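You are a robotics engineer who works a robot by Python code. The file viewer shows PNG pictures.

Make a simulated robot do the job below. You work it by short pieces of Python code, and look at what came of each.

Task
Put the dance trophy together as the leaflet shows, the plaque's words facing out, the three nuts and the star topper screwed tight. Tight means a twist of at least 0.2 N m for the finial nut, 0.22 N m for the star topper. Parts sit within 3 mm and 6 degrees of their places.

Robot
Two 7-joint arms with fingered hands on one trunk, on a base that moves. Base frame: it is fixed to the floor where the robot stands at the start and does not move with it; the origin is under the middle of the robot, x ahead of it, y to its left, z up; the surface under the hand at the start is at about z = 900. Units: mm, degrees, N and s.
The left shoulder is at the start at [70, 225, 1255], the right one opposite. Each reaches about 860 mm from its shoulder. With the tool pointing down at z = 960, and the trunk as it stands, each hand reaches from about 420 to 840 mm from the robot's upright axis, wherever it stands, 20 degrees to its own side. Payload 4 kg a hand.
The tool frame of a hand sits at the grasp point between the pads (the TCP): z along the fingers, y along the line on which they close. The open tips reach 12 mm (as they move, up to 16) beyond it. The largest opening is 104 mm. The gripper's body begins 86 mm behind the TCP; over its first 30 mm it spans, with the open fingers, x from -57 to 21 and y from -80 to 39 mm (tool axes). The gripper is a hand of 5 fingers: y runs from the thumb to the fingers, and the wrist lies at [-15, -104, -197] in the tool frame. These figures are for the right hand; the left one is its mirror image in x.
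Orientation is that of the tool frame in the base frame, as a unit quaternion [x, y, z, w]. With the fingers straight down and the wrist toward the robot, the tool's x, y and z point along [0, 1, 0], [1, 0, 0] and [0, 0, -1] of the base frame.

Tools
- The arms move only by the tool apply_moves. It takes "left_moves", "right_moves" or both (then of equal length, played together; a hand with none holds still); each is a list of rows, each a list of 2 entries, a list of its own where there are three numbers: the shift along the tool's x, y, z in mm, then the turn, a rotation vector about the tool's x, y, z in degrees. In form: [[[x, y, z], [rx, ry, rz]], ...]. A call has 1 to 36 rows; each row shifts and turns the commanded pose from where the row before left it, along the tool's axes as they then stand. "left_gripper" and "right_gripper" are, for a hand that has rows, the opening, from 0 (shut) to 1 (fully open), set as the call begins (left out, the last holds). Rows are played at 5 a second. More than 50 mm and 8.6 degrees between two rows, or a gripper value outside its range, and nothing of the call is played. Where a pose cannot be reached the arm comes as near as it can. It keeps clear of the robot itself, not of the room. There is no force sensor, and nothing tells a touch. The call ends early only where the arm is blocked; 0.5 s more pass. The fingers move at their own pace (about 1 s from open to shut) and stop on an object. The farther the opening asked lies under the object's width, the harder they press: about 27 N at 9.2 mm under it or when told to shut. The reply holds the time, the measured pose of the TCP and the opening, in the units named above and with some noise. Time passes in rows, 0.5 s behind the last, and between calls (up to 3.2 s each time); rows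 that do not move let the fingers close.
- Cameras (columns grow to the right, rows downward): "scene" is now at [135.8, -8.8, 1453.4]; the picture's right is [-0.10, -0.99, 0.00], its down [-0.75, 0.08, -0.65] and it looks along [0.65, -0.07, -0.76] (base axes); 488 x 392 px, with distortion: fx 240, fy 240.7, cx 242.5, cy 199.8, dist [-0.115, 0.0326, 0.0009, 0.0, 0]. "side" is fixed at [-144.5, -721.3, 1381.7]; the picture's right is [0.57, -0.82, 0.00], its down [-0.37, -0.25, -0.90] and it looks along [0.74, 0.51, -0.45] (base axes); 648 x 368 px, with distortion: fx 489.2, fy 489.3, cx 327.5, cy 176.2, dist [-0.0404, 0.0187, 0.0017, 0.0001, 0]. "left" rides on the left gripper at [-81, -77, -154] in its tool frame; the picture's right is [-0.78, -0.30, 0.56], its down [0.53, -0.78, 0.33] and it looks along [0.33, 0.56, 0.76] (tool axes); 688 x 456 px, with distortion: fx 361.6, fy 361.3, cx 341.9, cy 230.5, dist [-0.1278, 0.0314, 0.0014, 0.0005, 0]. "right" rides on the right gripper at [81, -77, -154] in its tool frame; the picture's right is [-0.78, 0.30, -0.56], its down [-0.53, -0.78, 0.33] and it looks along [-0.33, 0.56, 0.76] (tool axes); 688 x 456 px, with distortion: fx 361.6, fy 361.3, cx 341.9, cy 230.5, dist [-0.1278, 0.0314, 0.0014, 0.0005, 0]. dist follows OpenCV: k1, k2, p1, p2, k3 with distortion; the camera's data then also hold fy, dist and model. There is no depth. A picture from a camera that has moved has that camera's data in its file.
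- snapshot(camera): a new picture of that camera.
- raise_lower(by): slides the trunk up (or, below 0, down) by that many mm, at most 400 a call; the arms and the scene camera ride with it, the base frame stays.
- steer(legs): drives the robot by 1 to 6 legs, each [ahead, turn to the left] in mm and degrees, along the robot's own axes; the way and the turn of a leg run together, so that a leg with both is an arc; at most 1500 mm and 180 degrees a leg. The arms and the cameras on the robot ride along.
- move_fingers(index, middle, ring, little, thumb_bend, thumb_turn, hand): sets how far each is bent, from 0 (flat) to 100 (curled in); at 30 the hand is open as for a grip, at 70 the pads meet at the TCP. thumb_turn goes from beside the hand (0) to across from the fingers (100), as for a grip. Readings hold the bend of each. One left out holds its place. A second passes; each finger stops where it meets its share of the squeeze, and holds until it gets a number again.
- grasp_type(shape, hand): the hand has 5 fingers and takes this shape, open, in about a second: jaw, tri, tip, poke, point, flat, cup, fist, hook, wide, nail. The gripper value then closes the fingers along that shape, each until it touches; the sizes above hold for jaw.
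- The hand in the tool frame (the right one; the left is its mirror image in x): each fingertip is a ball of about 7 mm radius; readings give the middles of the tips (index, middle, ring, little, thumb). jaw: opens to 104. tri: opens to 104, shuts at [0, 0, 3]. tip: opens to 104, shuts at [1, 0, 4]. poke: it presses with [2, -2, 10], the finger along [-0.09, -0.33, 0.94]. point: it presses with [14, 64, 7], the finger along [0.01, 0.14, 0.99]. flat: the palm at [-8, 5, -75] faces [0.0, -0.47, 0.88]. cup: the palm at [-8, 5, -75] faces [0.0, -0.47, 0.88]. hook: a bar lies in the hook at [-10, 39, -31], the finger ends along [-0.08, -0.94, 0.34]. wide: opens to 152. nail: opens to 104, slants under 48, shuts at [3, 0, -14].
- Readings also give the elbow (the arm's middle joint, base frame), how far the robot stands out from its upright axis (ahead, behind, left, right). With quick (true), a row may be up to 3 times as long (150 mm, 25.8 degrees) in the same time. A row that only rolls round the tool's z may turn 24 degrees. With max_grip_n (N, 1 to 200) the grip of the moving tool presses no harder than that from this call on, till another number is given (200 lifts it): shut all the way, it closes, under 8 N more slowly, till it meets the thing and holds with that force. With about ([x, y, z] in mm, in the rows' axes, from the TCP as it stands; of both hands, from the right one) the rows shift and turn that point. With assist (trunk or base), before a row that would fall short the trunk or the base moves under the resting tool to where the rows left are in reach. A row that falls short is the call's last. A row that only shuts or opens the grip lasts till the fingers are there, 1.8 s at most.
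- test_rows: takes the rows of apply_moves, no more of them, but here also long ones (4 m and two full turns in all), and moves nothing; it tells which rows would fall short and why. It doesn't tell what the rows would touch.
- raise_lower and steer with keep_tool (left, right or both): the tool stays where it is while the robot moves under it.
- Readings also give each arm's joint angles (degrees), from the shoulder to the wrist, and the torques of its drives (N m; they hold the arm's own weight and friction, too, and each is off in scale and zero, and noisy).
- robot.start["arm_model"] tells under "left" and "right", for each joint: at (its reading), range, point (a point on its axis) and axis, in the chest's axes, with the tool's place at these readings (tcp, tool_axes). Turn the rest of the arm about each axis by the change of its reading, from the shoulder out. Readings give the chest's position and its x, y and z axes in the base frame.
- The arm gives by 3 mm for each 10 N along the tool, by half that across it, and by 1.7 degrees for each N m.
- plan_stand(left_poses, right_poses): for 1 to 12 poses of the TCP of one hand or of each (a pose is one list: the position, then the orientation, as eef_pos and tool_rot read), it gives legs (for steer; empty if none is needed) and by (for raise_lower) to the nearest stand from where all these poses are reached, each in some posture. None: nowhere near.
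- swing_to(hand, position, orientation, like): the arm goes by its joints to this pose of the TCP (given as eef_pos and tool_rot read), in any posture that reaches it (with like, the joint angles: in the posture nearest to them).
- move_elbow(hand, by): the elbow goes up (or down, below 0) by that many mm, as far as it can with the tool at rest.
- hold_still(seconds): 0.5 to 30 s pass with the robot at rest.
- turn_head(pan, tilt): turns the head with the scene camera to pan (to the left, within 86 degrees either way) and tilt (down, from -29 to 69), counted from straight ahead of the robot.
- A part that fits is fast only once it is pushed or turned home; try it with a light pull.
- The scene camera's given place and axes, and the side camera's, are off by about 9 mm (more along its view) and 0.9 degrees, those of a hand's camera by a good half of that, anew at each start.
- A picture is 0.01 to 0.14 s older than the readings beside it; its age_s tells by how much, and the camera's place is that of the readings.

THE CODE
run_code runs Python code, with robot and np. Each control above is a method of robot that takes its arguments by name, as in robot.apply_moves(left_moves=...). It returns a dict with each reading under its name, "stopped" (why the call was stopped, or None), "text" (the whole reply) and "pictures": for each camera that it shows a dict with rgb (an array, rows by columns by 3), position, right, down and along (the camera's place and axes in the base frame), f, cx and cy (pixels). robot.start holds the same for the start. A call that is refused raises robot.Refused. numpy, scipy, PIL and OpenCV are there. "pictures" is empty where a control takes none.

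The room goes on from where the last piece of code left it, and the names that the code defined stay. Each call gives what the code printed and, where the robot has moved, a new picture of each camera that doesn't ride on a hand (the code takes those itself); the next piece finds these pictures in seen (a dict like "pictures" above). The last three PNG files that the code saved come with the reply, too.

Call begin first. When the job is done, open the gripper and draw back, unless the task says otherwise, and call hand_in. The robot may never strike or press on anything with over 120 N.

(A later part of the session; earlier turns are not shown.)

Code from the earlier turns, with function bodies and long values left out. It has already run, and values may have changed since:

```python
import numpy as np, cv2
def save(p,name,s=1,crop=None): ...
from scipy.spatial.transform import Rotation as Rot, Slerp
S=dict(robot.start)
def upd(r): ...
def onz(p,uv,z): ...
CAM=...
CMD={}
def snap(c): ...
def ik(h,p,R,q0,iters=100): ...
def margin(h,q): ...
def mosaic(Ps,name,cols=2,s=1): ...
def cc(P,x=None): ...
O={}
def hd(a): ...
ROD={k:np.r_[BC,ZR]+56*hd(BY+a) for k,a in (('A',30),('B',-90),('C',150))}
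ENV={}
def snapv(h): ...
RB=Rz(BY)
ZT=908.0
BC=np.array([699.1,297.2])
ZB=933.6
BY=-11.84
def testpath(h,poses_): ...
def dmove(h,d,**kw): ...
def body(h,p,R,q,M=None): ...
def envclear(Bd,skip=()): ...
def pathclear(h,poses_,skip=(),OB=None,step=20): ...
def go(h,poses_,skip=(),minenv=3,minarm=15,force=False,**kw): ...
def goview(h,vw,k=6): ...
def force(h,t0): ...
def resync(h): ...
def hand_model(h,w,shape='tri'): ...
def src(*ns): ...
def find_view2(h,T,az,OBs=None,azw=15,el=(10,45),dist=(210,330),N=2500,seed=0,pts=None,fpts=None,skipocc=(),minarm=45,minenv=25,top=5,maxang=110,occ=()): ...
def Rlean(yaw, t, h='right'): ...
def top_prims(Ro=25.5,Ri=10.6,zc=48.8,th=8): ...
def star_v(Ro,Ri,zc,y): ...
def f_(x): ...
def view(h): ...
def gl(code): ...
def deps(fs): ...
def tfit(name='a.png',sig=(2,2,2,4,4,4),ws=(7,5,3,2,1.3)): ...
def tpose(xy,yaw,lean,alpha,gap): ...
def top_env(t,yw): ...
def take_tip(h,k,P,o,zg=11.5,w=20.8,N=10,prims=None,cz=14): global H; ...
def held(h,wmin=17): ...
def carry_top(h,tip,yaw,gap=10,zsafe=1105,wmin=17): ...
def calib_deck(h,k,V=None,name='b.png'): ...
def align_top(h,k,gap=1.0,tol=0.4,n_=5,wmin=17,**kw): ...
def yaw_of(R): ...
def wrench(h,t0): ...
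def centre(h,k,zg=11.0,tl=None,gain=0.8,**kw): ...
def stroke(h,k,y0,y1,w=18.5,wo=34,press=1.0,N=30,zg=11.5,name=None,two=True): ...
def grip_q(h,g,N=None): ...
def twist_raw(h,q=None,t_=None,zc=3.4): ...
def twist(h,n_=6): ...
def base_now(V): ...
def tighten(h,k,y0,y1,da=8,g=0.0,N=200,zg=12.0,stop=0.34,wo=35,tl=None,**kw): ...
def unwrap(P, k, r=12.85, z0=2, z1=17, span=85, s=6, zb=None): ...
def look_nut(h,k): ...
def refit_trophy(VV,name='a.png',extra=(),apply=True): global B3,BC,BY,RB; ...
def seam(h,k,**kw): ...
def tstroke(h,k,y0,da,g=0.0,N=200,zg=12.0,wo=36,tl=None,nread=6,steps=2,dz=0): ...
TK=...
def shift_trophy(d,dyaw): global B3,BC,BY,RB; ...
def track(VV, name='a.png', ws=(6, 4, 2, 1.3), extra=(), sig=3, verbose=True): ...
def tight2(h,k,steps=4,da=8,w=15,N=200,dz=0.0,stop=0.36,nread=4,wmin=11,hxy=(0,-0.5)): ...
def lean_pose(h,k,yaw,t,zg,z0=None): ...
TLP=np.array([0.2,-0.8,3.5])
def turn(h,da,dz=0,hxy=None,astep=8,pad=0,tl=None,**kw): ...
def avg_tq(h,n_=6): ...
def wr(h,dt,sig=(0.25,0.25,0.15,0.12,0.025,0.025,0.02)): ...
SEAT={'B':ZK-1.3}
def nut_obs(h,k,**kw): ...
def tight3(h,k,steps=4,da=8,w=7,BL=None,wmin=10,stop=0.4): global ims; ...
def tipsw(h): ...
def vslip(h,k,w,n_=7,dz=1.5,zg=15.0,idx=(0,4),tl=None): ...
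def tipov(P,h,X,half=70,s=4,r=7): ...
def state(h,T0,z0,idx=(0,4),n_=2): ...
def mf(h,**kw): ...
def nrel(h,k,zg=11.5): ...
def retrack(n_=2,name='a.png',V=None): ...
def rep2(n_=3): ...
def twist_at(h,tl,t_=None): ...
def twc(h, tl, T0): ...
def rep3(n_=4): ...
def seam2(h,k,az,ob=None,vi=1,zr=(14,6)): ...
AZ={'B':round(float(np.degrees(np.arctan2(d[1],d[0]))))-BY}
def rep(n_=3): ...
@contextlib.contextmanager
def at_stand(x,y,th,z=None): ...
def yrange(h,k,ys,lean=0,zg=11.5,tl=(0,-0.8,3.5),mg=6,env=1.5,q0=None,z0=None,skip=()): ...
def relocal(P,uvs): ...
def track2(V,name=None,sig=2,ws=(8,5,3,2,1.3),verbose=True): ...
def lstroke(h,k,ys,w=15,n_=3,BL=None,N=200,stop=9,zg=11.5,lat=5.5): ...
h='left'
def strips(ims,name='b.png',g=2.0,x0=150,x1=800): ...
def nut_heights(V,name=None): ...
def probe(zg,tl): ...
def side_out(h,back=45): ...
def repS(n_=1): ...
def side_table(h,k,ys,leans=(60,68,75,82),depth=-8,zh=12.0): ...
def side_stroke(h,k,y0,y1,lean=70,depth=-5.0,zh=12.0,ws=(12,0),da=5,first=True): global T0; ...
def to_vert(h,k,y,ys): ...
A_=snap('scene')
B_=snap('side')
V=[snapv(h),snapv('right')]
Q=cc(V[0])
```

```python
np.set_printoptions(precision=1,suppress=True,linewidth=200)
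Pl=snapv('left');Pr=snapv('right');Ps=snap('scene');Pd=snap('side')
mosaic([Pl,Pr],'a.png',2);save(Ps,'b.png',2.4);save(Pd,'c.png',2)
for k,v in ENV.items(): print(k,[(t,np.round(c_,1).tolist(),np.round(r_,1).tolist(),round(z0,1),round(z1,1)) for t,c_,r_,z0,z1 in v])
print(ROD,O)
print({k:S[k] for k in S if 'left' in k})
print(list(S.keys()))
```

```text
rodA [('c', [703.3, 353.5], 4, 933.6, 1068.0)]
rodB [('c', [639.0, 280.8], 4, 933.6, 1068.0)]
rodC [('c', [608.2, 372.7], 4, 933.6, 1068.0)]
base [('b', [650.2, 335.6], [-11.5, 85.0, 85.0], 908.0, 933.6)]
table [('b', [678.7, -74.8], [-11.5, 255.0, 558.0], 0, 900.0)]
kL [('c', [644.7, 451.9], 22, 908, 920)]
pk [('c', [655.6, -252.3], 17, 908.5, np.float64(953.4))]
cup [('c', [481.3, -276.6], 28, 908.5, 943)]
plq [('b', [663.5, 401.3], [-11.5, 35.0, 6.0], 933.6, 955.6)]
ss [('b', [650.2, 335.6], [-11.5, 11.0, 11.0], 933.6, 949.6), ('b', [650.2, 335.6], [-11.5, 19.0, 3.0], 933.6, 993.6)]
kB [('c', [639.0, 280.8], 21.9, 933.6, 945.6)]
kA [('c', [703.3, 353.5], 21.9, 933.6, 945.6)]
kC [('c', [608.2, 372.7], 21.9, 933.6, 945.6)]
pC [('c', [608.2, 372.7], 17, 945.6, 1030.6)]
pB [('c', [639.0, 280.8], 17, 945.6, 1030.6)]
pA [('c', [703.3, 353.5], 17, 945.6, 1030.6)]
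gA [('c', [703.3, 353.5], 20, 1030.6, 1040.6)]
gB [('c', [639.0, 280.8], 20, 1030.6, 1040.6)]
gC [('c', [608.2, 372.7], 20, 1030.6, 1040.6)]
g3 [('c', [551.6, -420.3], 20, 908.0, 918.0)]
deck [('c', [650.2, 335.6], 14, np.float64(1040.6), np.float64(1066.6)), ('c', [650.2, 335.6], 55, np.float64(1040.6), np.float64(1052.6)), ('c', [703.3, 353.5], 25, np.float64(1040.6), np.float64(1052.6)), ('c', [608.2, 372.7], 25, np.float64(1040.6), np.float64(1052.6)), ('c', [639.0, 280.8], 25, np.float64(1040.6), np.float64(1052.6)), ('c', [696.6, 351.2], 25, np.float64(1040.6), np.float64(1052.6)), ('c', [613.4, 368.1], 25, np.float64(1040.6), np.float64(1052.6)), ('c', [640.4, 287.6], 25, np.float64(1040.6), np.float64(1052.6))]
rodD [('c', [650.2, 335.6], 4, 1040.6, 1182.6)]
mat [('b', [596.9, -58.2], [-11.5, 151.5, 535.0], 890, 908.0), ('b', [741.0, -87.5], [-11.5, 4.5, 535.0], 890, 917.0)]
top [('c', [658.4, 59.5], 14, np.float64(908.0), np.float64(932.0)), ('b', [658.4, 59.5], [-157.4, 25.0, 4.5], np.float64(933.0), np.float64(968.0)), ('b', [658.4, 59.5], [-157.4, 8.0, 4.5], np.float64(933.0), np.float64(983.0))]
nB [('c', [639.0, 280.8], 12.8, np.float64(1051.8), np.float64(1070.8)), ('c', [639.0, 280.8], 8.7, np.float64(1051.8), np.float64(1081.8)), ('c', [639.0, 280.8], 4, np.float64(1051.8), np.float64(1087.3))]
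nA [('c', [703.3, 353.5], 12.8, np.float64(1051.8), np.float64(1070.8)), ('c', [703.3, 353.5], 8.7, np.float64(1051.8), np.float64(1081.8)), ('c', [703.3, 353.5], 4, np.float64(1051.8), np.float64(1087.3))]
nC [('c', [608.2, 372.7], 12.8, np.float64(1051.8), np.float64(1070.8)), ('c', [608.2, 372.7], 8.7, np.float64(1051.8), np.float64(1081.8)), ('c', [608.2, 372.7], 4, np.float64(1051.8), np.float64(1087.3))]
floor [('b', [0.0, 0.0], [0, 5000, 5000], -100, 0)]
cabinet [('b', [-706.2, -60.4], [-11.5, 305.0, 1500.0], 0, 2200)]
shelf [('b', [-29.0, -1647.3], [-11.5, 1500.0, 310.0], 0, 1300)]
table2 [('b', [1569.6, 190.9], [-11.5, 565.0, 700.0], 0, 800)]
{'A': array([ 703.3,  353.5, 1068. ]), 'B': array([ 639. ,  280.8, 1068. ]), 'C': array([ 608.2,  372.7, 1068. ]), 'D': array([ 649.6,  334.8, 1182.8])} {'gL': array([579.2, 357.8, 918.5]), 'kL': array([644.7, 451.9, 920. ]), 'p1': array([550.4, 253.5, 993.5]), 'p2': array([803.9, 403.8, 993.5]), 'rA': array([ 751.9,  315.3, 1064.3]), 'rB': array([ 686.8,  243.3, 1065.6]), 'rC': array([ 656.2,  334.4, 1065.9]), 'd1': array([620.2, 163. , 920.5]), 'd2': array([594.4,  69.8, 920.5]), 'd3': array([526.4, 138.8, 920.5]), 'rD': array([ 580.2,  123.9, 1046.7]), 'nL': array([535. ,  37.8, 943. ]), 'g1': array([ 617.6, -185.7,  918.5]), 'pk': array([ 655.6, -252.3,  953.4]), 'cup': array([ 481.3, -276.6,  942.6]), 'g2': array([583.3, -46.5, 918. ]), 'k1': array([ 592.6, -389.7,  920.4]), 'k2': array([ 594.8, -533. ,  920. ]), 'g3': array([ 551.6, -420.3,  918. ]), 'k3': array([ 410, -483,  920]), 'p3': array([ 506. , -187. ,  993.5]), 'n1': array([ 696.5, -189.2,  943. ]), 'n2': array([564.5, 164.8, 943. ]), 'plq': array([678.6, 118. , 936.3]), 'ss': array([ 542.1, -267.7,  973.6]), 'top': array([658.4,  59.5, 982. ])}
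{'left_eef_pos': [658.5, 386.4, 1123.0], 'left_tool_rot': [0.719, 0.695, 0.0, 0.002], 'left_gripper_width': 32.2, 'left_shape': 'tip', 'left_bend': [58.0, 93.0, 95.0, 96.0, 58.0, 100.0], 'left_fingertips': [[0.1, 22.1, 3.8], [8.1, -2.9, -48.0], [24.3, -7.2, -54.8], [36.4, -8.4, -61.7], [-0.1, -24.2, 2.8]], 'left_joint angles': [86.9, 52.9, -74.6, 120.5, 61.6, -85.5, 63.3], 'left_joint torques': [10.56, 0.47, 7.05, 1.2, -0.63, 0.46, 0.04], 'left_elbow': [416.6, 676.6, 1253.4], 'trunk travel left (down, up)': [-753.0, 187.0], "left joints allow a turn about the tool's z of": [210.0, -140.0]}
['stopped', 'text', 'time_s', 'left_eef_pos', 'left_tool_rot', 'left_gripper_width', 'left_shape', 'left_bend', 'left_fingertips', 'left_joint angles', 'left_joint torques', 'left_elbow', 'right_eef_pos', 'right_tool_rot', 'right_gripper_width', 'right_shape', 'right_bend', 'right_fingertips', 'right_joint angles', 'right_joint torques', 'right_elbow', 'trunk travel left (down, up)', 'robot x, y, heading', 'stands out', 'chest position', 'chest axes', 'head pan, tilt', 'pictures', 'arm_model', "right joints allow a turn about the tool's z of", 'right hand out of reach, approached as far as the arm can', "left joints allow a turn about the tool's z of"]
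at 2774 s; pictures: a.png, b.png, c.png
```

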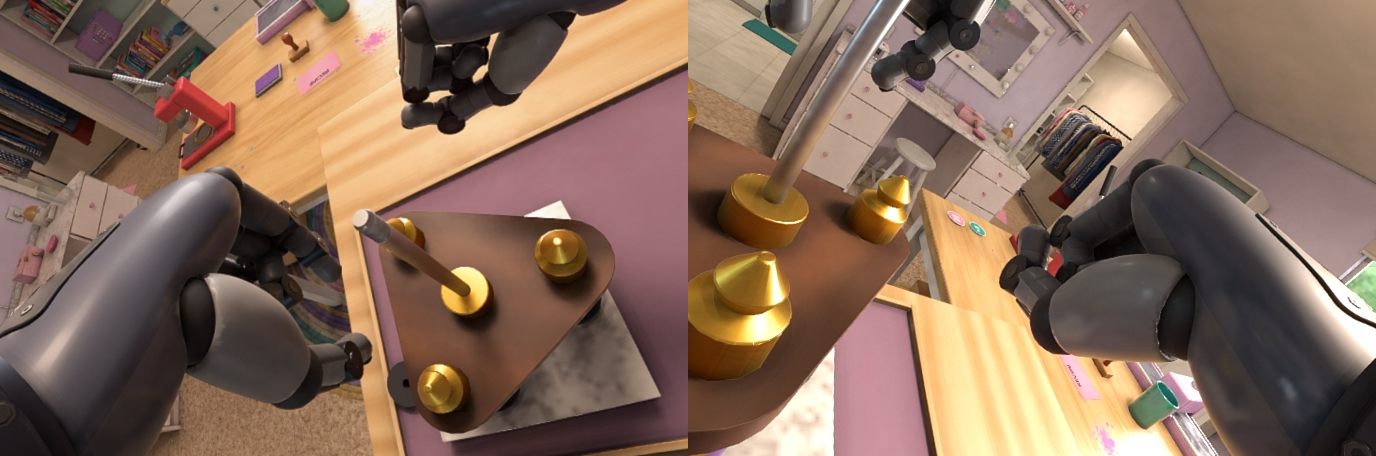

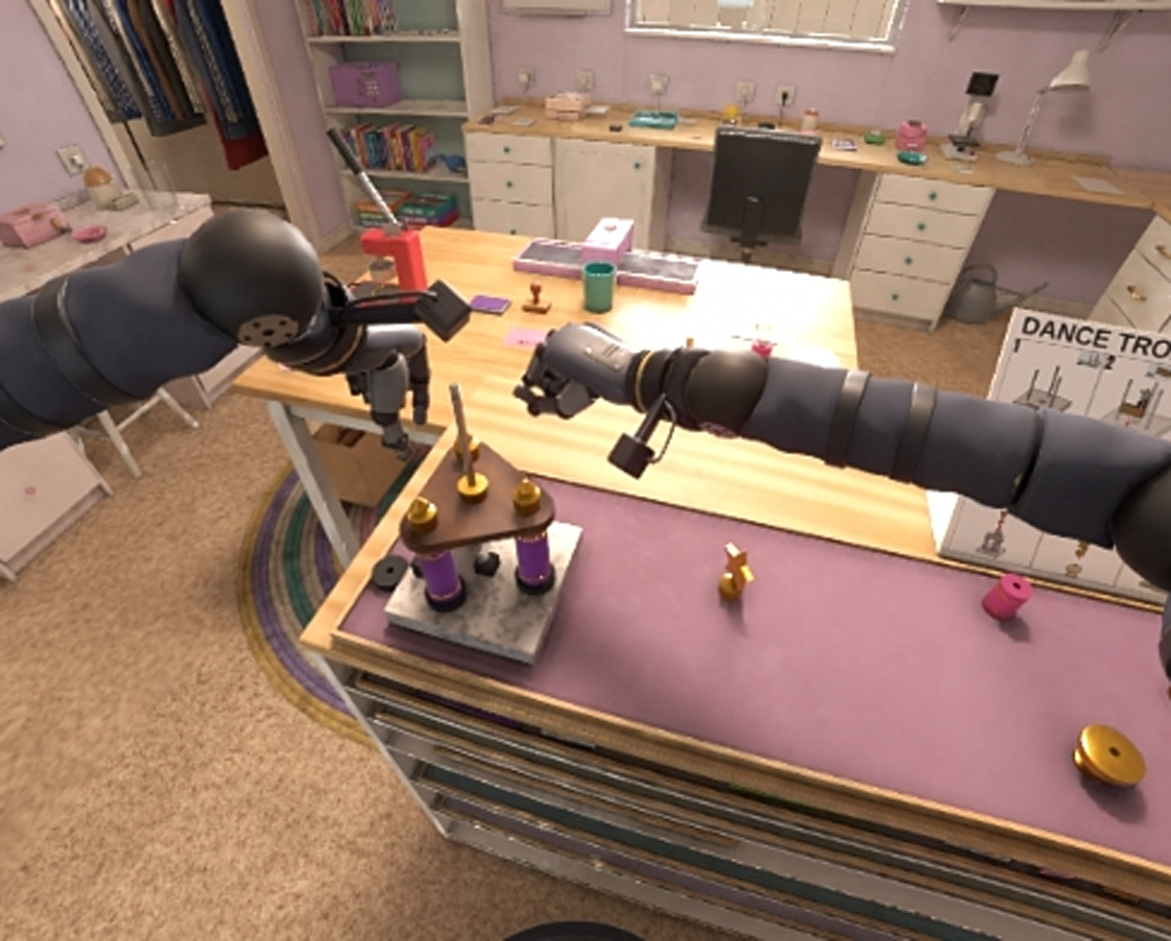

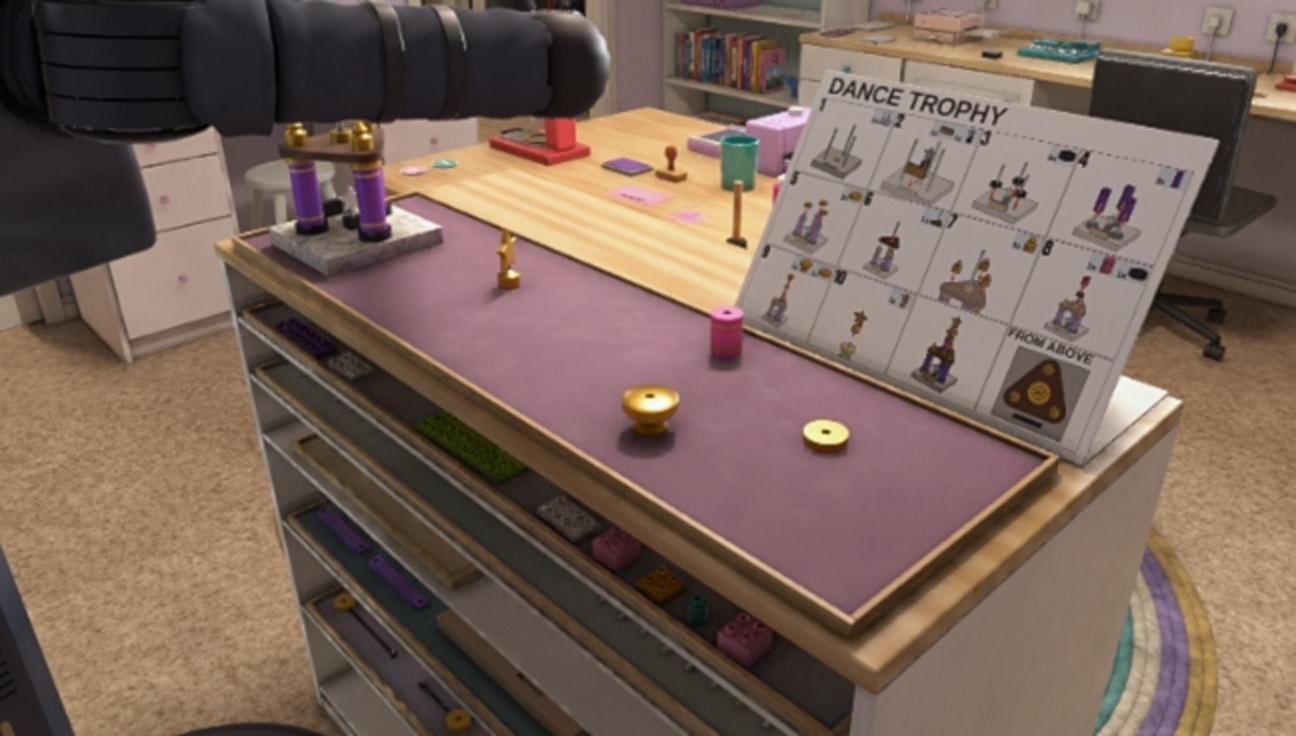

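```python
print(S['robot x, y, heading'],S['stands out'],S['chest position'])
for h_,ys in (('left',range(-70,31,10)),('right',range(-20,131,10))):
    print(h_);side_table(h_,'A',ys,leans=(75,82),depth=-4.5)
shift_trophy([45,-35],0)
for h_,ys in (('left',range(-70,31,10)),('right',range(-20,131,10))):
    print(h_);side_table(h_,'A',ys,leans=(75,82),depth=-4.5)
shift_trophy([-45,35],0)
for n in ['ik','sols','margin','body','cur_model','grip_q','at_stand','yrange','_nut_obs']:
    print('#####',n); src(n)
print(AZ,SEAT,TLP)
```

```text
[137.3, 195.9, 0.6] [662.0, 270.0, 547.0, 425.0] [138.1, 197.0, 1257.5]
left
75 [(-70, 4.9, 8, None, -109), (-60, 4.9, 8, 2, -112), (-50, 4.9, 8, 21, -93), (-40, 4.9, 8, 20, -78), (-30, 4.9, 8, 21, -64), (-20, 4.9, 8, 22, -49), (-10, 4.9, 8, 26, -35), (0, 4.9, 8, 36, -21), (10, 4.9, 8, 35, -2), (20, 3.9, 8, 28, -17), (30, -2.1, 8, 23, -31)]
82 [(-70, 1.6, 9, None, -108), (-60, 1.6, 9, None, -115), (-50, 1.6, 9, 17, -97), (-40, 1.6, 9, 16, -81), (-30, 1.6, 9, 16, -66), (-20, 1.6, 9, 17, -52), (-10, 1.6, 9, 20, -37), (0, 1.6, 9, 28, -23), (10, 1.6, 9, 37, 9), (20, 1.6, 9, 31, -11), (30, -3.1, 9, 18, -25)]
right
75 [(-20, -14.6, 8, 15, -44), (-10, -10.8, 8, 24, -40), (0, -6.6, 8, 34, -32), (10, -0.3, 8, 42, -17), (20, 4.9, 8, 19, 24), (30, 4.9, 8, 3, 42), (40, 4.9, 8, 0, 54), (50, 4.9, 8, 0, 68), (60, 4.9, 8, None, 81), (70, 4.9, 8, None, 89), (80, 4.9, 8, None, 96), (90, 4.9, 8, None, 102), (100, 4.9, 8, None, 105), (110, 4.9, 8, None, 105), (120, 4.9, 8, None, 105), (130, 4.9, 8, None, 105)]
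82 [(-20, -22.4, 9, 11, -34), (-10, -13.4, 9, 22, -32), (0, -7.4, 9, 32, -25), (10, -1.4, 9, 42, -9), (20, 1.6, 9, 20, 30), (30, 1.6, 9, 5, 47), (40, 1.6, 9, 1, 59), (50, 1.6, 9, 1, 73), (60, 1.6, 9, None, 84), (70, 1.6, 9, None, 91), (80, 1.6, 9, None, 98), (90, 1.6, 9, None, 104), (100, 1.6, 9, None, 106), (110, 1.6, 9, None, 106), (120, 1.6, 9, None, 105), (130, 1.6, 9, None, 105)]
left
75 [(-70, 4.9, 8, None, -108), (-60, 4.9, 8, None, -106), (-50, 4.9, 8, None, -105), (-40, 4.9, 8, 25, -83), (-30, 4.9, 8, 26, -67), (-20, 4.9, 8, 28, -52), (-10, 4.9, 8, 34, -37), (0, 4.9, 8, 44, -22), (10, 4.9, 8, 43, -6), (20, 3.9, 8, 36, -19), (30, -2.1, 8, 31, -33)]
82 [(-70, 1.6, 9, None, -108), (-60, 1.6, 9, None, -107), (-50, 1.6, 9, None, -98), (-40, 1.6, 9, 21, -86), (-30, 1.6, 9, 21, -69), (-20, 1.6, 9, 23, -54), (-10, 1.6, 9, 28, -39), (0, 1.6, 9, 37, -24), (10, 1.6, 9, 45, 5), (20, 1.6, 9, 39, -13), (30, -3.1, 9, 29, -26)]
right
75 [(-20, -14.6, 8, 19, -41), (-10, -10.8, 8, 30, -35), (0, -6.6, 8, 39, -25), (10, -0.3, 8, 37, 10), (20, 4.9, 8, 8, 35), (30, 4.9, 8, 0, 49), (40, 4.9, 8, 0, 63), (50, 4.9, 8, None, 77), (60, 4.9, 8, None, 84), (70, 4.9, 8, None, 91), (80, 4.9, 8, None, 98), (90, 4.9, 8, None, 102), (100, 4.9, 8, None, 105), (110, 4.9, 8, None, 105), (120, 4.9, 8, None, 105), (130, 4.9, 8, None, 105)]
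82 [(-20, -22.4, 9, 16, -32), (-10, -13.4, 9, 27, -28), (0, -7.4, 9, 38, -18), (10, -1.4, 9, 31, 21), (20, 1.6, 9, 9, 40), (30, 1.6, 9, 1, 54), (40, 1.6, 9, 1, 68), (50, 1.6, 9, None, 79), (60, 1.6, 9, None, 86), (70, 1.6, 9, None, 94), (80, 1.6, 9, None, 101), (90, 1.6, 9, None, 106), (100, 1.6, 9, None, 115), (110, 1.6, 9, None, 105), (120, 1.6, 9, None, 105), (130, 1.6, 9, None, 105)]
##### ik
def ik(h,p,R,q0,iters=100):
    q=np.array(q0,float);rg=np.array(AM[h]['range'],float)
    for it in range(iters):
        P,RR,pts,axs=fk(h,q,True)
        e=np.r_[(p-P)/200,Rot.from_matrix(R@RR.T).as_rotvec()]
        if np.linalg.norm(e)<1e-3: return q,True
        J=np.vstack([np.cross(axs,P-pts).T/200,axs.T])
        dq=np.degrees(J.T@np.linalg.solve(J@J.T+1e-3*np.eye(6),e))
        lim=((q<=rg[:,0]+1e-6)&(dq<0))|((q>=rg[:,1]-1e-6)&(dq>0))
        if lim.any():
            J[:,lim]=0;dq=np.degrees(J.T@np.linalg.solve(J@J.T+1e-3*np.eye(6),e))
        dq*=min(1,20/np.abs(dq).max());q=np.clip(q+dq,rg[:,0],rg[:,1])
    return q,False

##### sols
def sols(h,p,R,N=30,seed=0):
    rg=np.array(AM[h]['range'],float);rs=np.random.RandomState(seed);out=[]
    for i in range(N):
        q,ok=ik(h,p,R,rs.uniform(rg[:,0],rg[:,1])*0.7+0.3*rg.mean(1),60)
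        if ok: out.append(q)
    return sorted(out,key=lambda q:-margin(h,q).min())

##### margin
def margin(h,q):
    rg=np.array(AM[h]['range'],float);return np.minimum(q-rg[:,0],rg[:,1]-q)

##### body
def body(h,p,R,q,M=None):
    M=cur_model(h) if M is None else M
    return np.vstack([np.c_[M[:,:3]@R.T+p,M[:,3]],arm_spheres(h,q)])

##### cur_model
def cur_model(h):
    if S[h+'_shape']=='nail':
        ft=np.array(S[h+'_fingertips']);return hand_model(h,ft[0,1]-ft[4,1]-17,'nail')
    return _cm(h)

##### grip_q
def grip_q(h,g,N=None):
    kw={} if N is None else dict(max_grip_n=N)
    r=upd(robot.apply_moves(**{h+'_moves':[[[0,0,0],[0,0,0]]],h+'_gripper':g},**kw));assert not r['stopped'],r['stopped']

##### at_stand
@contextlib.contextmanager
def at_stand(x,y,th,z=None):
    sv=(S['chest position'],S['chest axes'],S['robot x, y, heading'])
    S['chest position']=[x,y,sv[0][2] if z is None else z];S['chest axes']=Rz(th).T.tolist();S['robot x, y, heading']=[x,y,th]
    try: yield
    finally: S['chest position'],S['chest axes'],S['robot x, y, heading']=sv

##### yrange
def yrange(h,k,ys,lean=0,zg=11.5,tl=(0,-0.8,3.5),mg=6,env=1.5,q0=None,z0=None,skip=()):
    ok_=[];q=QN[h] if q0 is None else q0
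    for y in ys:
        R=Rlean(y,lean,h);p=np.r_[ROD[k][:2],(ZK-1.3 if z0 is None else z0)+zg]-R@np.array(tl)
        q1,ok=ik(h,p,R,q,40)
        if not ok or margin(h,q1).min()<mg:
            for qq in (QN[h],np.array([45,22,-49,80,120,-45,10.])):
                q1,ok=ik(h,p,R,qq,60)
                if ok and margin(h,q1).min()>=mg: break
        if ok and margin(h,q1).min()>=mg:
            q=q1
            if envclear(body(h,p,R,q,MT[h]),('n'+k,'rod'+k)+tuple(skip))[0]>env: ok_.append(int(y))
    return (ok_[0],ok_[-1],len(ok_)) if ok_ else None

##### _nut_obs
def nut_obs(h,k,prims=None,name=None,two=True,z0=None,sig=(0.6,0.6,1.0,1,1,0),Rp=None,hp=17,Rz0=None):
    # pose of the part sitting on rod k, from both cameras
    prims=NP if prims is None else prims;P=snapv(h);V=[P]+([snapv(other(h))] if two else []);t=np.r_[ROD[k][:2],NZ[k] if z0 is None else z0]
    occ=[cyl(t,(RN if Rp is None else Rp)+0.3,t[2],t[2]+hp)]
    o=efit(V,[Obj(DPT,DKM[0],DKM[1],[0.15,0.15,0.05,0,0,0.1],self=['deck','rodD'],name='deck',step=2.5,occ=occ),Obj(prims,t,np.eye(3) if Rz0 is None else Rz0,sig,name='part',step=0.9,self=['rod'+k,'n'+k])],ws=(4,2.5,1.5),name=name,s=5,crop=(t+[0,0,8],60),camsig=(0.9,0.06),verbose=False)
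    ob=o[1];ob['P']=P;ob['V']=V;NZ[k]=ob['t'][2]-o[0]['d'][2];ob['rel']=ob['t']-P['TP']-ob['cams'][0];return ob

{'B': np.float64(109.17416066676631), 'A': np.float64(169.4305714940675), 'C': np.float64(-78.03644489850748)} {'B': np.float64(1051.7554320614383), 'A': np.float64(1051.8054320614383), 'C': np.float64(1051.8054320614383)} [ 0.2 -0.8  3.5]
at 2774 s; pictures: none, as the robot has not moved
```

```python
ea,eb=hd(-11.5),hd(78.5)
ORIG=np.array([699.1,297.2,0])
def Rpitch(yaw,pt,t=0,h='left'):
    R=Rlean(yaw,t,h);ax=np.cross([0,0,-1.],hd(yaw));return Rot.from_rotvec(ax*np.radians(pt)).as_matrix()@R
M0=hand_model('left',0,'tip');print(M0.shape)
cp=np.r_[BC,0]+RB@[-85,42,0];cp[2]=925
res=[]
for yaw in (-50,-35,-20,-11,0,15):
  for pt in (15,25,35,45):
    for t in (0,15,30):
        R=Rpitch(yaw,pt,t);p=cp-ea*8-R@[0,7,4]
        Wd=np.c_[M0[:,:3]@R.T+p,M0[:,3]];q,ok=ik('left',p,R,S['left_joint angles'],60);q2,ok2=ik('left',p+ea*55-eb*28,R,q,60)
        M1=M0[M0[:,2]<-22];W1=np.c_[M1[:,:3]@R.T+p,M1[:,3]]
        res.append((yaw,pt,t,envclear(Wd,('base',)),round(envclear(W1,[k for k in ENV if k!='base'])[0],1),ok and ok2,round(min(margin('left',q).min(),margin('left',q2).min()))))
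for r_ in res: print(r_[:3],round(r_[3][0],1),r_[3][1],r_[4:])
```

```text
(288, 4)
(-50, 15, 0) 5.0 kC (17.4, True, 20)
(-50, 15, 15) 2.8 kC (14.9, True, 30)
(-50, 15, 30) -0.0 pC (5.0, True, 27)
(-50, 25, 0) 3.4 mat (19.8, True, 22)
(-50, 25, 15) 3.3 mat (11.8, True, 20)
(-50, 25, 30) 3.2 mat (2.3, True, 13)
(-50, 35, 0) 0.9 mat (19.3, True, 25)
(-50, 35, 15) 0.9 mat (8.8, True, 14)
(-50, 35, 30) 0.8 mat (-0.3, True, 6)
(-50, 45, 0) -1.3 mat (17.6, True, 31)
(-50, 45, 15) -1.3 mat (6.7, True, 41)
(-50, 45, 30) -1.3 mat (-1.8, True, 16)
(-35, 15, 0) 3.5 kC (17.4, True, 13)
(-35, 15, 15) 2.7 kC (15.9, True, 22)
(-35, 15, 30) 2.0 kC (5.5, True, 30)
(-35, 25, 0) 3.4 mat (19.7, True, 14)
(-35, 25, 15) 3.3 mat (14.8, True, 23)
(-35, 25, 30) 3.2 mat (4.0, True, 21)
(-35, 35, 0) 0.9 mat (21.6, True, 17)
(-35, 35, 15) 0.9 mat (14.0, True, 26)
(-35, 35, 30) 0.8 mat (3.1, True, 34)
(-35, 45, 0) -1.3 mat (23.4, True, 22)
(-35, 45, 15) -1.3 mat (13.5, False, 0)
(-35, 45, 30) -1.3 mat (2.2, True, 42)
(-20, 15, 0) 2.8 pC (17.4, True, 8)
(-20, 15, 15) 3.9 kC (16.7, True, 14)
(-20, 15, 30) 5.1 kC (6.4, True, 23)
(-20, 25, 0) 3.4 mat (19.7, True, 8)
(-20, 25, 15) 3.3 mat (17.4, True, 15)
(-20, 25, 30) 3.2 mat (6.9, True, 25)
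(-20, 35, 0) 0.9 mat (21.3, True, 11)
(-20, 35, 15) 0.9 mat (18.3, True, 18)
(-20, 35, 30) 0.8 mat (7.8, True, 28)
(-20, 45, 0) -1.3 mat (23.1, True, 16)
(-20, 45, 15) -1.3 mat (19.4, True, 20)
(-20, 45, 30) -1.3 mat (8.9, False, 0)
(-11, 15, 0) 2.2 pC (17.4, True, 6)
(-11, 15, 15) 5.2 kC (17.2, True, 11)
(-11, 15, 30) 5.8 mat (7.0, True, 18)
(-11, 25, 0) 3.4 mat (19.7, True, 6)
(-11, 25, 15) 3.3 mat (18.9, True, 11)
(-11, 25, 30) 3.2 mat (8.8, True, 20)
(-11, 35, 0) 0.9 mat (21.2, True, 9)
(-11, 35, 15) 0.9 mat (20.7, True, 14)
(-11, 35, 30) 0.8 mat (10.7, True, 6)
(-11, 45, 0) -1.3 mat (22.9, True, 14)
(-11, 45, 15) -1.3 mat (22.7, True, 19)
(-11, 45, 30) -1.3 mat (12.7, True, 0)
(0, 15, 0) 2.6 pC (17.4, True, 5)
(0, 15, 15) 5.9 mat (17.5, True, 7)
(0, 15, 30) 5.8 mat (8.1, True, 13)
(0, 25, 0) 3.4 mat (19.7, True, 5)
(0, 25, 15) 3.3 mat (19.8, True, 8)
(0, 25, 30) 3.2 mat (11.3, True, 14)
(0, 35, 0) 0.9 mat (21.1, True, 8)
(0, 35, 15) 0.9 mat (21.4, True, 11)
(0, 35, 30) 0.8 mat (14.4, True, 18)
(0, 45, 0) -1.3 mat (22.6, True, 13)
(0, 45, 15) -1.3 mat (23.3, True, 16)
(0, 45, 30) -1.3 mat (17.5, True, 19)
(15, 15, 0) 4.8 pC (17.4, True, 6)
(15, 15, 15) 5.9 mat (17.5, True, 5)
(15, 15, 30) 5.8 mat (13.7, True, 8)
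(15, 25, 0) 3.4 mat (19.7, True, 7)
(15, 25, 15) 3.3 mat (19.8, True, 6)
(15, 25, 30) 3.2 mat (17.3, True, 10)
(15, 35, 0) 0.9 mat (21.0, True, 10)
(15, 35, 15) 0.9 mat (21.6, True, 9)
(15, 35, 30) 0.8 mat (20.7, True, 13)
(15, 45, 0) -1.3 mat (22.2, True, 7)
(15, 45, 15) -1.3 mat (23.5, True, 14)
(15, 45, 30) -1.3 mat (23.2, True, 18)
at 2774 s; pictures: none, as the robot has not moved
```

```python
resync('right');resync('left')
print(CMD['right'][0],CMD['right'][0]+CMD['right'][1]@CAM['right'][0])
corn=[np.r_[BC,ZB]+RB@[x,y,0] for x in(-85,140) for y in (-113,85)]+[ROD['D']-[0,0,80]]
vw=find_view2('right',np.r_[BC+[22,-18],985],-105,azw=25,el=(25,50),dist=(300,400),fpts=corn,N=2500,skipocc=TK,minenv=60)
```

```text
[ 760.8  286.6 1081.9] [ 607.9  201.  1156.2]
[ 681.4  162.2 1016.8] {'D': 304, 'az': -97, 'el': 43, 'env': 69, 'arm': 207, 'mg': 41, 'occ': 0.0, 'ang': 59}
[ 668.2  172.  1045.3] {'D': 311, 'az': -121, 'el': 37, 'env': 66, 'arm': 186, 'mg': 32, 'occ': 0.0, 'ang': 23}
[ 695.2  161.  1029.8] {'D': 308, 'az': -89, 'el': 47, 'env': 87, 'arm': 204, 'mg': 38, 'occ': 0.0, 'ang': 65}
[ 685.   150.6 1038.3] {'D': 328, 'az': -104, 'el': 40, 'env': 77, 'arm': 214, 'mg': 42, 'occ': 0.0, 'ang': 52}
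[ 674.1  157.7 1065.8] {'D': 320, 'az': -120, 'el': 46, 'env': 88, 'arm': 161, 'mg': 31, 'occ': 0.0, 'ang': 37}
at 2774 s; pictures: none, as the robot has not moved
```

```python
VIEWP=goview('right',[vw[3]]+vw[:3]);resync('right');resync('left')
grip_q('left',0,10);grip_q('left',0,10)
Rp_=Rpitch(-30,28,10);cp=np.r_[BC,0]+RB@[-85,42,0];cp[2]=926
pp=cp-ea*8-Rp_@[0,7,4];pre=pp-ea*8;up=pre-ea*35+[0,0,70]
print(envclear(body('left',pp,Rp_,ik('left',pp,Rp_,S['left_joint angles'])[0]),('base','mat')))
ps_=[(CMD['left'][0]+[-30,30,15],CMD['left'][1]),(np.array([510,440,1125.]),Rp_),(up,Rp_),(pre+[0,0,15],Rp_),(pre,Rp_)]
for i in range(1,6): print(pathclear('left',ps_[:i]))
print(testpath('left',ps_+[(pp+ea*55-eb*28,Rp_)]))
```

```text
{'D': 328, 'az': -104, 'el': 40, 'env': 77, 'arm': 214, 'mg': 42, 'occ': 0.0, 'ang': 52}
path (56.3, 'deck') 90 right at [ 685.1  150.7 1037.4] err [ 0.1  0.1 -0.9] [ 0.3 -0.3  0.4] w 96.1 t 2776.6
(9.870596025040584, 'kC')
{'ik': True, 'env': (45.8, 'nC'), 'arm': 234, 'mg': 18, 'q': array([ 88.4,  59.9, -71.9, 126. ,  66.1, -86.6,  61.7])}
{'ik': False, 'env': (45.8, 'nC'), 'arm': 234, 'mg': 0, 'q': array([ 58.1, 110.1, -67.1, 144. , 109.9, -12.4, -10.7])}
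{'ik': False, 'env': (45.8, 'nC'), 'arm': 234, 'mg': 0, 'q': array([-22.6,  99.9, -19.7, 140.1, 128.4,  19.8, -48.3])}
{'ik': False, 'env': (11.2, 'base'), 'arm': 234, 'mg': 0, 'q': array([-66. , 114.7,  12.9, 129.4, 116.6,  34.7, -31. ])}
{'ik': False, 'env': (4.2, 'base'), 'arm': 234, 'mg': 0, 'q': array([-66. , 135.5,  -0. , 127.5, 115.4,  55.4, -17.6])}
left hand would fall short: row 3, 4 (row 3: joint 4 at its end (1 is at the shoulder); short by 37.0 mm and 13.0 degrees; another posture of the arm reaches the last pose; with assist the robot looks for a place from which the rows are in reach) [1, 3, 4, 5, 6, 7]
at 2780 s; pictures: scene, side
```

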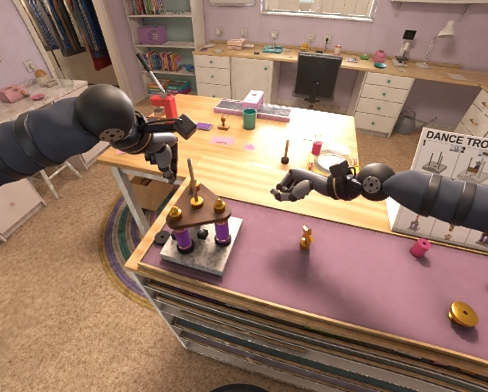

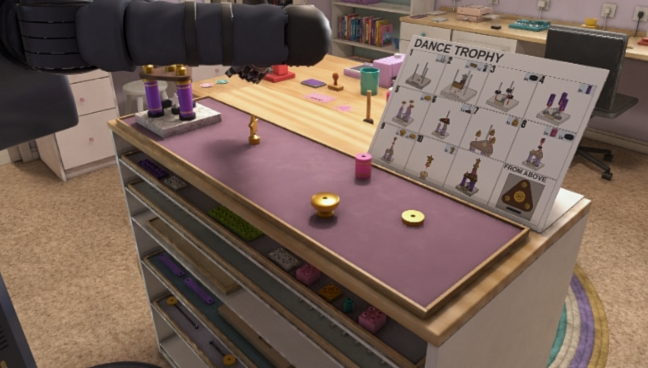

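```python
R0=CMD['left'][1];print(pre)
Rm=Rpitch(-25,12,5)
for ps_ in ([(np.array([640,470,1120.]),R0),(np.array([600,500,1020.]),Rm),(np.array([565,455,965.]),Rp_),(pre+[-6,1,25],Rp_),(pre,Rp_)],):
    for i in range(1,6): print(pathclear('left',ps_[:i]))
    print(testpath('left',ps_+[(pp+ea*55-eb*28,Rp_)]))
```

```text
[552.9 401.5 926.2]
{'ik': True, 'env': (49.2, 'nC'), 'arm': 236, 'mg': 21, 'q': array([ 85.2,  68.1, -72.3, 122.9,  66.4, -78.9,  52.6])}
{'ik': True, 'env': (49.2, 'nC'), 'arm': 236, 'mg': 17, 'q': array([ 67.9,  89.1, -81.2, 125.1,  73. , -30.6,  18.1])}
{'ik': True, 'env': (29.1, 'base'), 'arm': 236, 'mg': 14, 'q': array([ 59.5,  89.6, -96.4, 125.8, -81.2,  -5.5, 158.5])}
{'ik': True, 'env': (21.3, 'base'), 'arm': 236, 'mg': 13, 'q': array([  60. ,   83.8, -102. ,  131.5,  -41.1,  -15.7,  115.4])}
{'ik': True, 'env': (4.2, 'base'), 'arm': 236, 'mg': 13, 'q': array([  55.9,   80.4, -101. ,  127.4,  -50.3,  -17. ,  123. ])}
every row is in reach
at 2780 s; pictures: scene, side
```

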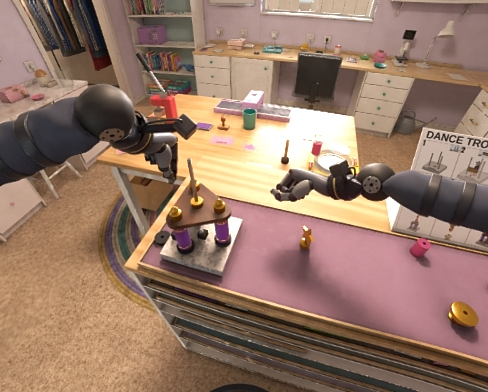

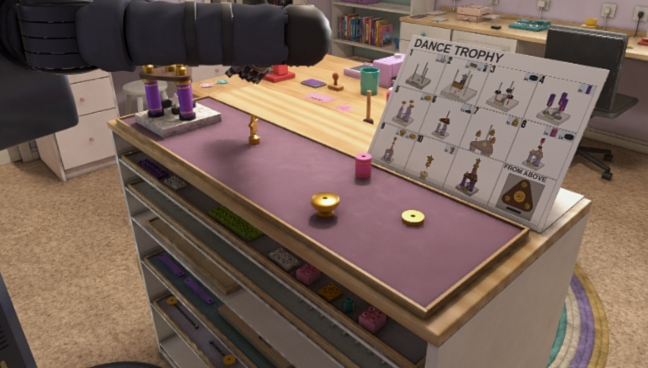

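```python
def qtrace(h,ps_,step=20):
    q=np.array(S[h+'_joint angles']);p0,R0_=CMD[h];out=[]
    for p,R in ps_:
        p=np.array(p,float);rv=Rot.from_matrix(R0_.T@R).as_rotvec();N=max(2,int(np.linalg.norm(p-p0)/step+np.degrees(np.linalg.norm(rv))/8)+1)
        for t in np.linspace(0,1,N)[1:]:
            q,ok=ik(h,p0+(p-p0)*t,R0_@Rot.from_rotvec(rv*t).as_matrix(),q,30);out.append(np.r_[q,ok,margin(h,q).min()])
        p0,R0_=p,R
    return np.array(out)
for yaw,pt,t in [(-30,28,10),(-30,20,20),(-45,20,0),(-45,25,15),(-15,20,20),(-10,20,0),(10,20,15),(-20,15,0),(-60,25,0)]:
    R=Rpitch(yaw,pt,t);pp=cp-ea*8-R@[0,7,4];pre=pp-ea*8
    ps_=[(np.array([640,470,1120.]),R0),(np.array([600,500,1020.]),Rpitch(yaw,pt/2,t/2)),(np.array([565,455,965.]),R),(pre+[-6,1,25],R),(pre,R),(pp+ea*55-eb*28,R)]
    T=qtrace('left',ps_);print((yaw,pt,t),T[:,7].all(),T[:,8].min(),'q6',T[:,5].max(),T[-5,:7],round(envclear(body('left',pp,R,T[-4,:7]),('base','mat'))[0],1))
```

```text
(-30, 28, 10) True 11.249759960318812 q6 18.868393598694507 [ 52.8  83.9 -94.5 131.5 140.9  15.2 -67. ] 9.9
(-30, 20, 20) True 17.630995121771207 q6 -2.967785702833708 [ 60.9  83.2 -96.  126.4  62.7  -4.7  24. ] 7.0
(-45, 20, 0) True 12.831765124803042 q6 -11.017300768375819 [ 51.4  82.6 -84.2 131.2  36.9 -14.2  30.4] 7.9
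(-45, 25, 15) True 7.446138538605567 q6 -10.886406978853817 [ 52.1  81.8 -85.6 120.1 149.6 -14.1 -74. ] 8.3
(-15, 20, 20) True 9.63402226449 q6 -10.252553595391275 [ 53.5  83.1 -93.  134.4 -11.1 -22.7 101.5] 8.8
(-10, 20, 0) True 0.15526075320693167 q6 -46.1281346365727 [ 50.8  71.6 -91.5 143.8  -8.  -63.7  87.2] 7.2
(10, 20, 15) False 0.0 q6 -55.43897278057157 [ 47.3  69.6 -91.6 144.  -13.6 -71.  108.4] 11.9
(-20, 15, 0) True 2.5976512511683154 q6 -36.734978147749814 [ 54.5  75.9 -88.9 141.4   6.9 -49.7  73.8] 4.1
(-60, 25, 0) True 14.724794802132465 q6 -12.360802446819546 [ 53.8  81.7 -85.8 121.5 137.9 -15.2 -77.1] 10.4
at 2780 s; pictures: none, as the robot has not moved
```

```python
best=[]
for yaw in (-36,-30,-24):
  for pt in (19,22,25):
    for t in (-8,0,6):
        R=Rpitch(yaw,pt,t);pp=cp-ea*8-R@[0,7,4];pre=pp-ea*8
        ps_=[(np.array([640,470,1120.]),R0),(np.array([610,500,1020.]),Rpitch(yaw,pt/2,t/2)),(np.array([575,455,970.]),R),(pre+[-2,1,25],R),(pre,R),(pp+ea*55-eb*28,R)]
        T=qtrace('left',ps_);print((yaw,pt,t),T[:,7].all(),round(T[:,8].min()),'q6',round(T[:,5].max()),round(envclear(body('left',pp,R,T[-4,:7]),('base','mat'))[0],1))
```

```text
(-36, 19, -8) True 5 q6 -24 7.4
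(-36, 19, 0) True 9 q6 -15 7.0
(-36, 19, 6) True 12 q6 -12 6.8
(-36, 22, -8) True 6 q6 -21 8.4
(-36, 22, 0) True 9 q6 -11 8.1
(-36, 22, 6) True 13 q6 -8 7.8
(-36, 25, -8) True 6 q6 -18 9.4
(-36, 25, 0) True 10 q6 -8 9.1
(-36, 25, 6) True 13 q6 -3 8.9
(-30, 19, -8) True 3 q6 -31 6.9
(-30, 19, 0) True 6 q6 -21 6.8
(-30, 19, 6) True 10 q6 -14 6.7
(-30, 22, -8) True 3 q6 -28 7.9
(-30, 22, 0) True 7 q6 -18 7.8
(-30, 22, 6) True 10 q6 -11 7.8
(-30, 25, -8) True 4 q6 -26 9.0
(-30, 25, 0) True 7 q6 -16 8.9
(-30, 25, 6) True 10 q6 -8 8.9
(-24, 19, -8) True 2 q6 -38 6.4
(-24, 19, 0) True 4 q6 -29 6.7
(-24, 19, 6) True 7 q6 -20 6.9
(-24, 22, -8) True 2 q6 -36 7.5
(-24, 22, 0) True 4 q6 -27 7.7
(-24, 22, 6) True 7 q6 -18 7.9
(-24, 25, -8) True 2 q6 -34 8.6
(-24, 25, 0) True 5 q6 -25 8.8
(-24, 25, 6) True 7 q6 -17 9.0
at 2780 s; pictures: none, as the robot has not moved
```

```python
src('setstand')
go('left',[(np.array([680,480,1120.]),R0)],pad=1)
r=upd(robot.steer(legs=[[-70,0]]));print(r['stopped'],S['robot x, y, heading'])
resync('left');resync('right');print(CMD['left'][0],CMD['right'][0])
R0=CMD['left'][1]
for yaw,pt,t in [(-30,28,10),(-25,25,0),(-15,25,0),(-10,25,0),(-10,25,10),(0,25,10)]:
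    R=Rpitch(yaw,pt,t);pp=cp-ea*8-R@[0,7,4];pre=pp-ea*8
    ps_=[(np.array([590,500,1020.]),Rpitch(yaw,pt/2,t/2)),(np.array([565,455,970.]),R),(pre+[-2,1,25],R),(pre,R),(pp+ea*55-eb*28,R)]
    T=qtrace('left',ps_);print((yaw,pt,t),T[:,7].all(),round(T[:,8].min()),'q6',round(T[:,5].max()),round(envclear(body('left',pp,R,T[-4,:7]),('base','mat'))[0],1))
```

```text
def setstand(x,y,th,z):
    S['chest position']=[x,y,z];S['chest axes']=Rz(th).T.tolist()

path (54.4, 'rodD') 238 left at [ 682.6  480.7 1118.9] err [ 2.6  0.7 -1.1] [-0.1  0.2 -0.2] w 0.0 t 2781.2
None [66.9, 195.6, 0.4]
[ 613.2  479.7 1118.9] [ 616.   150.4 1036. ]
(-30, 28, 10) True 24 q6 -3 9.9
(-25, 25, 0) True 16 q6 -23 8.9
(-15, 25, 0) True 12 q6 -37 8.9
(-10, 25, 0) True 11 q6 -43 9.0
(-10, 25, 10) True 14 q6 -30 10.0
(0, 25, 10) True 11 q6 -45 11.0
at 2783 s; pictures: scene, side
```

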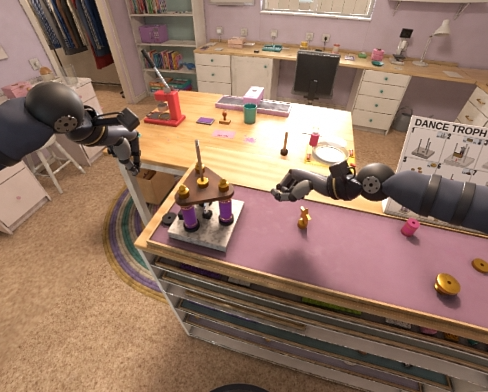

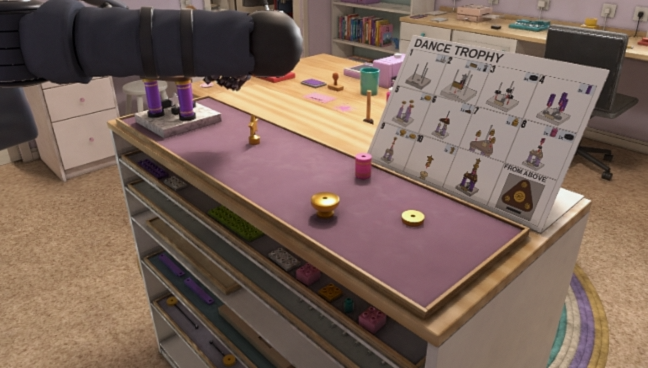

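```python
go('right',[VIEWP],pad=1);resync('left')
Rp_=Rpitch(-15,25,3);pp=cp-ea*8-Rp_@[0,7,4];pre=pp-ea*8
go('left',[(np.array([590,500,1020.]),Rpitch(-15,12,0)),(np.array([565,455,970.]),Rp_),(pre+[-2,1,25],Rp_)],pad=1,step=20)
resync('left');resync('right')
V=[snapv('right'),snapv('left')];track(V,name='a.png',sig=3);mosaic(V,'b.png')
```

```text
path (63.9, 'top') 307 right at [ 683.3  150.1 1039.5] err [-1.7 -0.5  1.2] [0.3 0.1 0. ] w 96.1 t 2783.9
path (18.3, 'base') 259 left at [551.5 401.  951.4] err [ 1.7  0.8 -0.3] [ 0.  -0.   0.1] w 0.0 t 2788.1
cams [[1.08, 0.32, 0.53], [-1.16, -0.39, 1.18]]
base t [651.2 336.3 933.7] d [ 1.1  0.7  0.1 -0.   0.   0.1] sd [0.4 0.4 0.1 0.  0.  0. ] inl [(0, 387, 470), (1, 157, 181)]
deck t [ 650.7  335.8 1041. ] d [ 1.   1.  -0.1 -0.   0.   0.2] sd [0.4 0.4 0.1 0.  0.  0.1] inl [(0, 339, 397), (1, 152, 160)]
trophy at [651.2 336.3] -11.35 deck rel [-0.6 -0.5]
at 2788 s; pictures: scene, side, a.png, b.png
```

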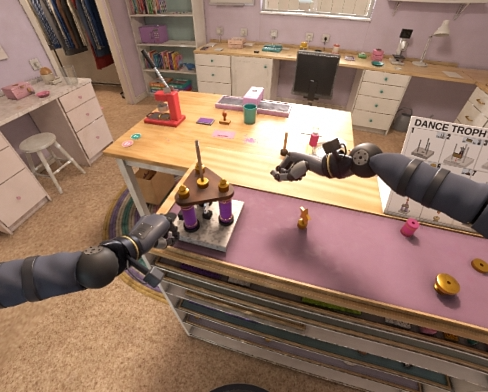

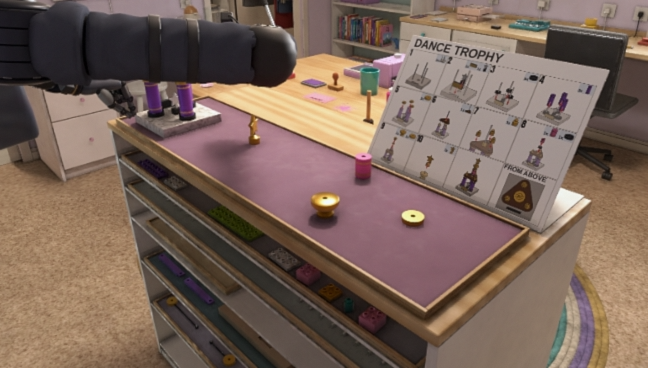

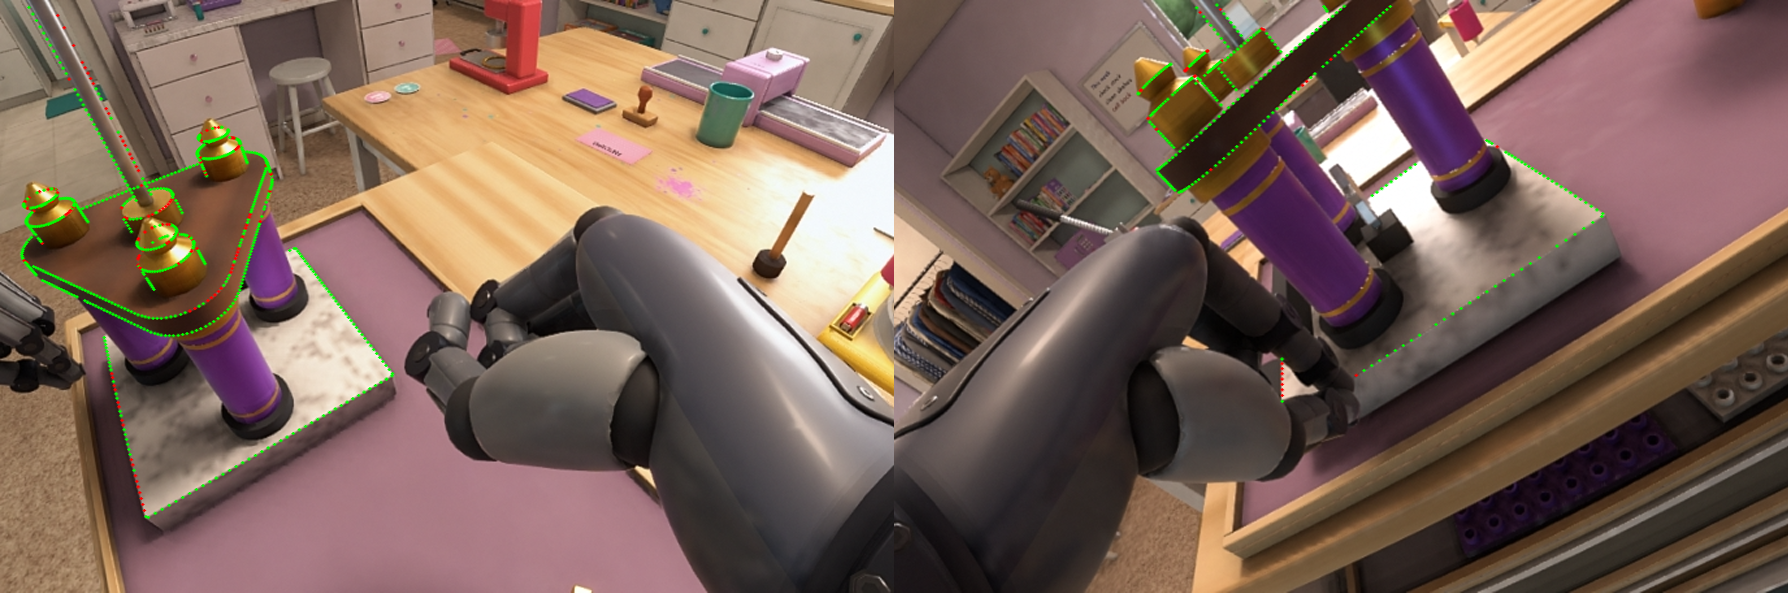

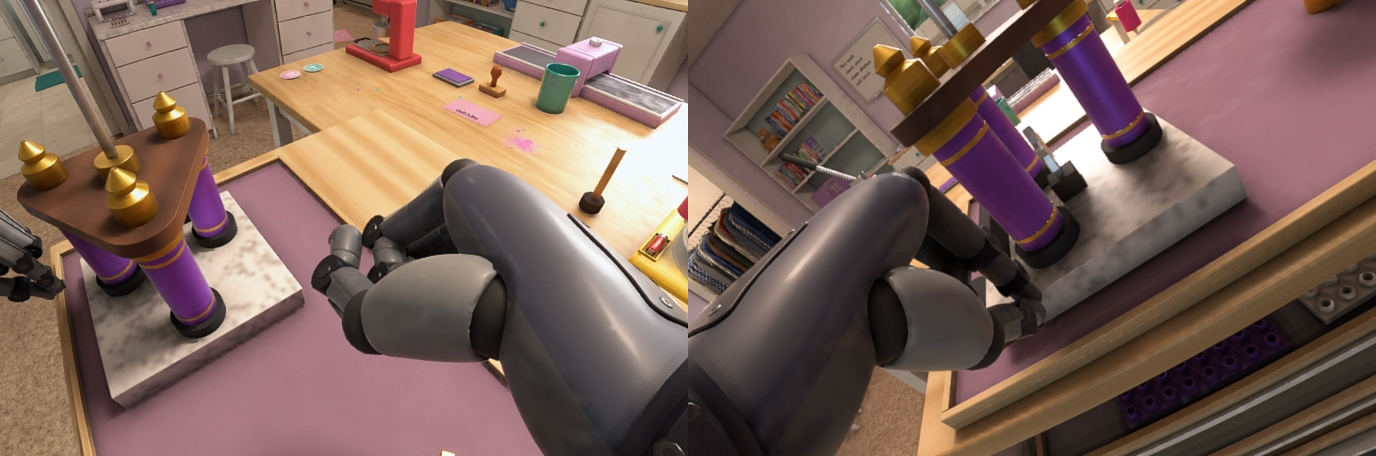

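```python
grip_q('left',0,200)
pp=pp+[1,0.7,0];pre=pp-ea*6
go('left',[(pre,Rp_)],pad=1,step=10,minenv=0.5);T0=avg_tq('left',3)[0]
dmove('left',ea*7,step=4,pad=1)
def push_step(d):
    b0=BC.copy();dmove('left',d,step=4,verbose=False)
    shift_trophy(d[:2]*0.7,0);V=[snapv('right'),snapv('left')];track(V,name='a.png',sig=3,verbose=False,ws=(8,6,4,2,1.3))
    ft=tipsw('left')[0];print('  moved',BC-b0,'F',force('left',T0),'tip in base',RB.T@(ft-np.r_[BC,ZT]),'to go',ORIG[:2]-BC)
u=(ORIG-np.r_[BC,0]);u/=np.linalg.norm(u)
for i in range(3): push_step(u*7)
```

```text
path (4.6, 'mat') 264 left at [554.8 399.3 925.9] err [ 0.  -0.2 -0.8] [-0.  -0.1 -0.3] w 0.0 t 2789.8
left at [562.7 396.4 926.2] err [ 1.1 -1.7 -0.5] [-0.  -0.1 -0.3] w 0.0 t 2791.6
trophy at [651.8 335.8] -11.49 deck rel [-0.6 -0.5]
  moved [ 0.5 -0.5] F [10.2 -5.1 -2.4] tip in base [-111.5   36.9   17.8] to go [ 47.3 -38.6]
trophy at [652.9 335.5] -11.54 deck rel [-0.5 -0.5]
  moved [ 1.1 -0.3] F [16.1 -8.  -2.9] tip in base [-110.    33.9   16.8] to go [ 46.2 -38.3]
trophy at [658.7 333.2] -11.88 deck rel [-0.6 -0.4]
  moved [ 5.9 -2.3] F [18.1 -9.9 -3.3] tip in base [-110.    31.2   16.7] to go [ 40.4 -36. ]
at 2794 s; pictures: scene, side, a.png
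```

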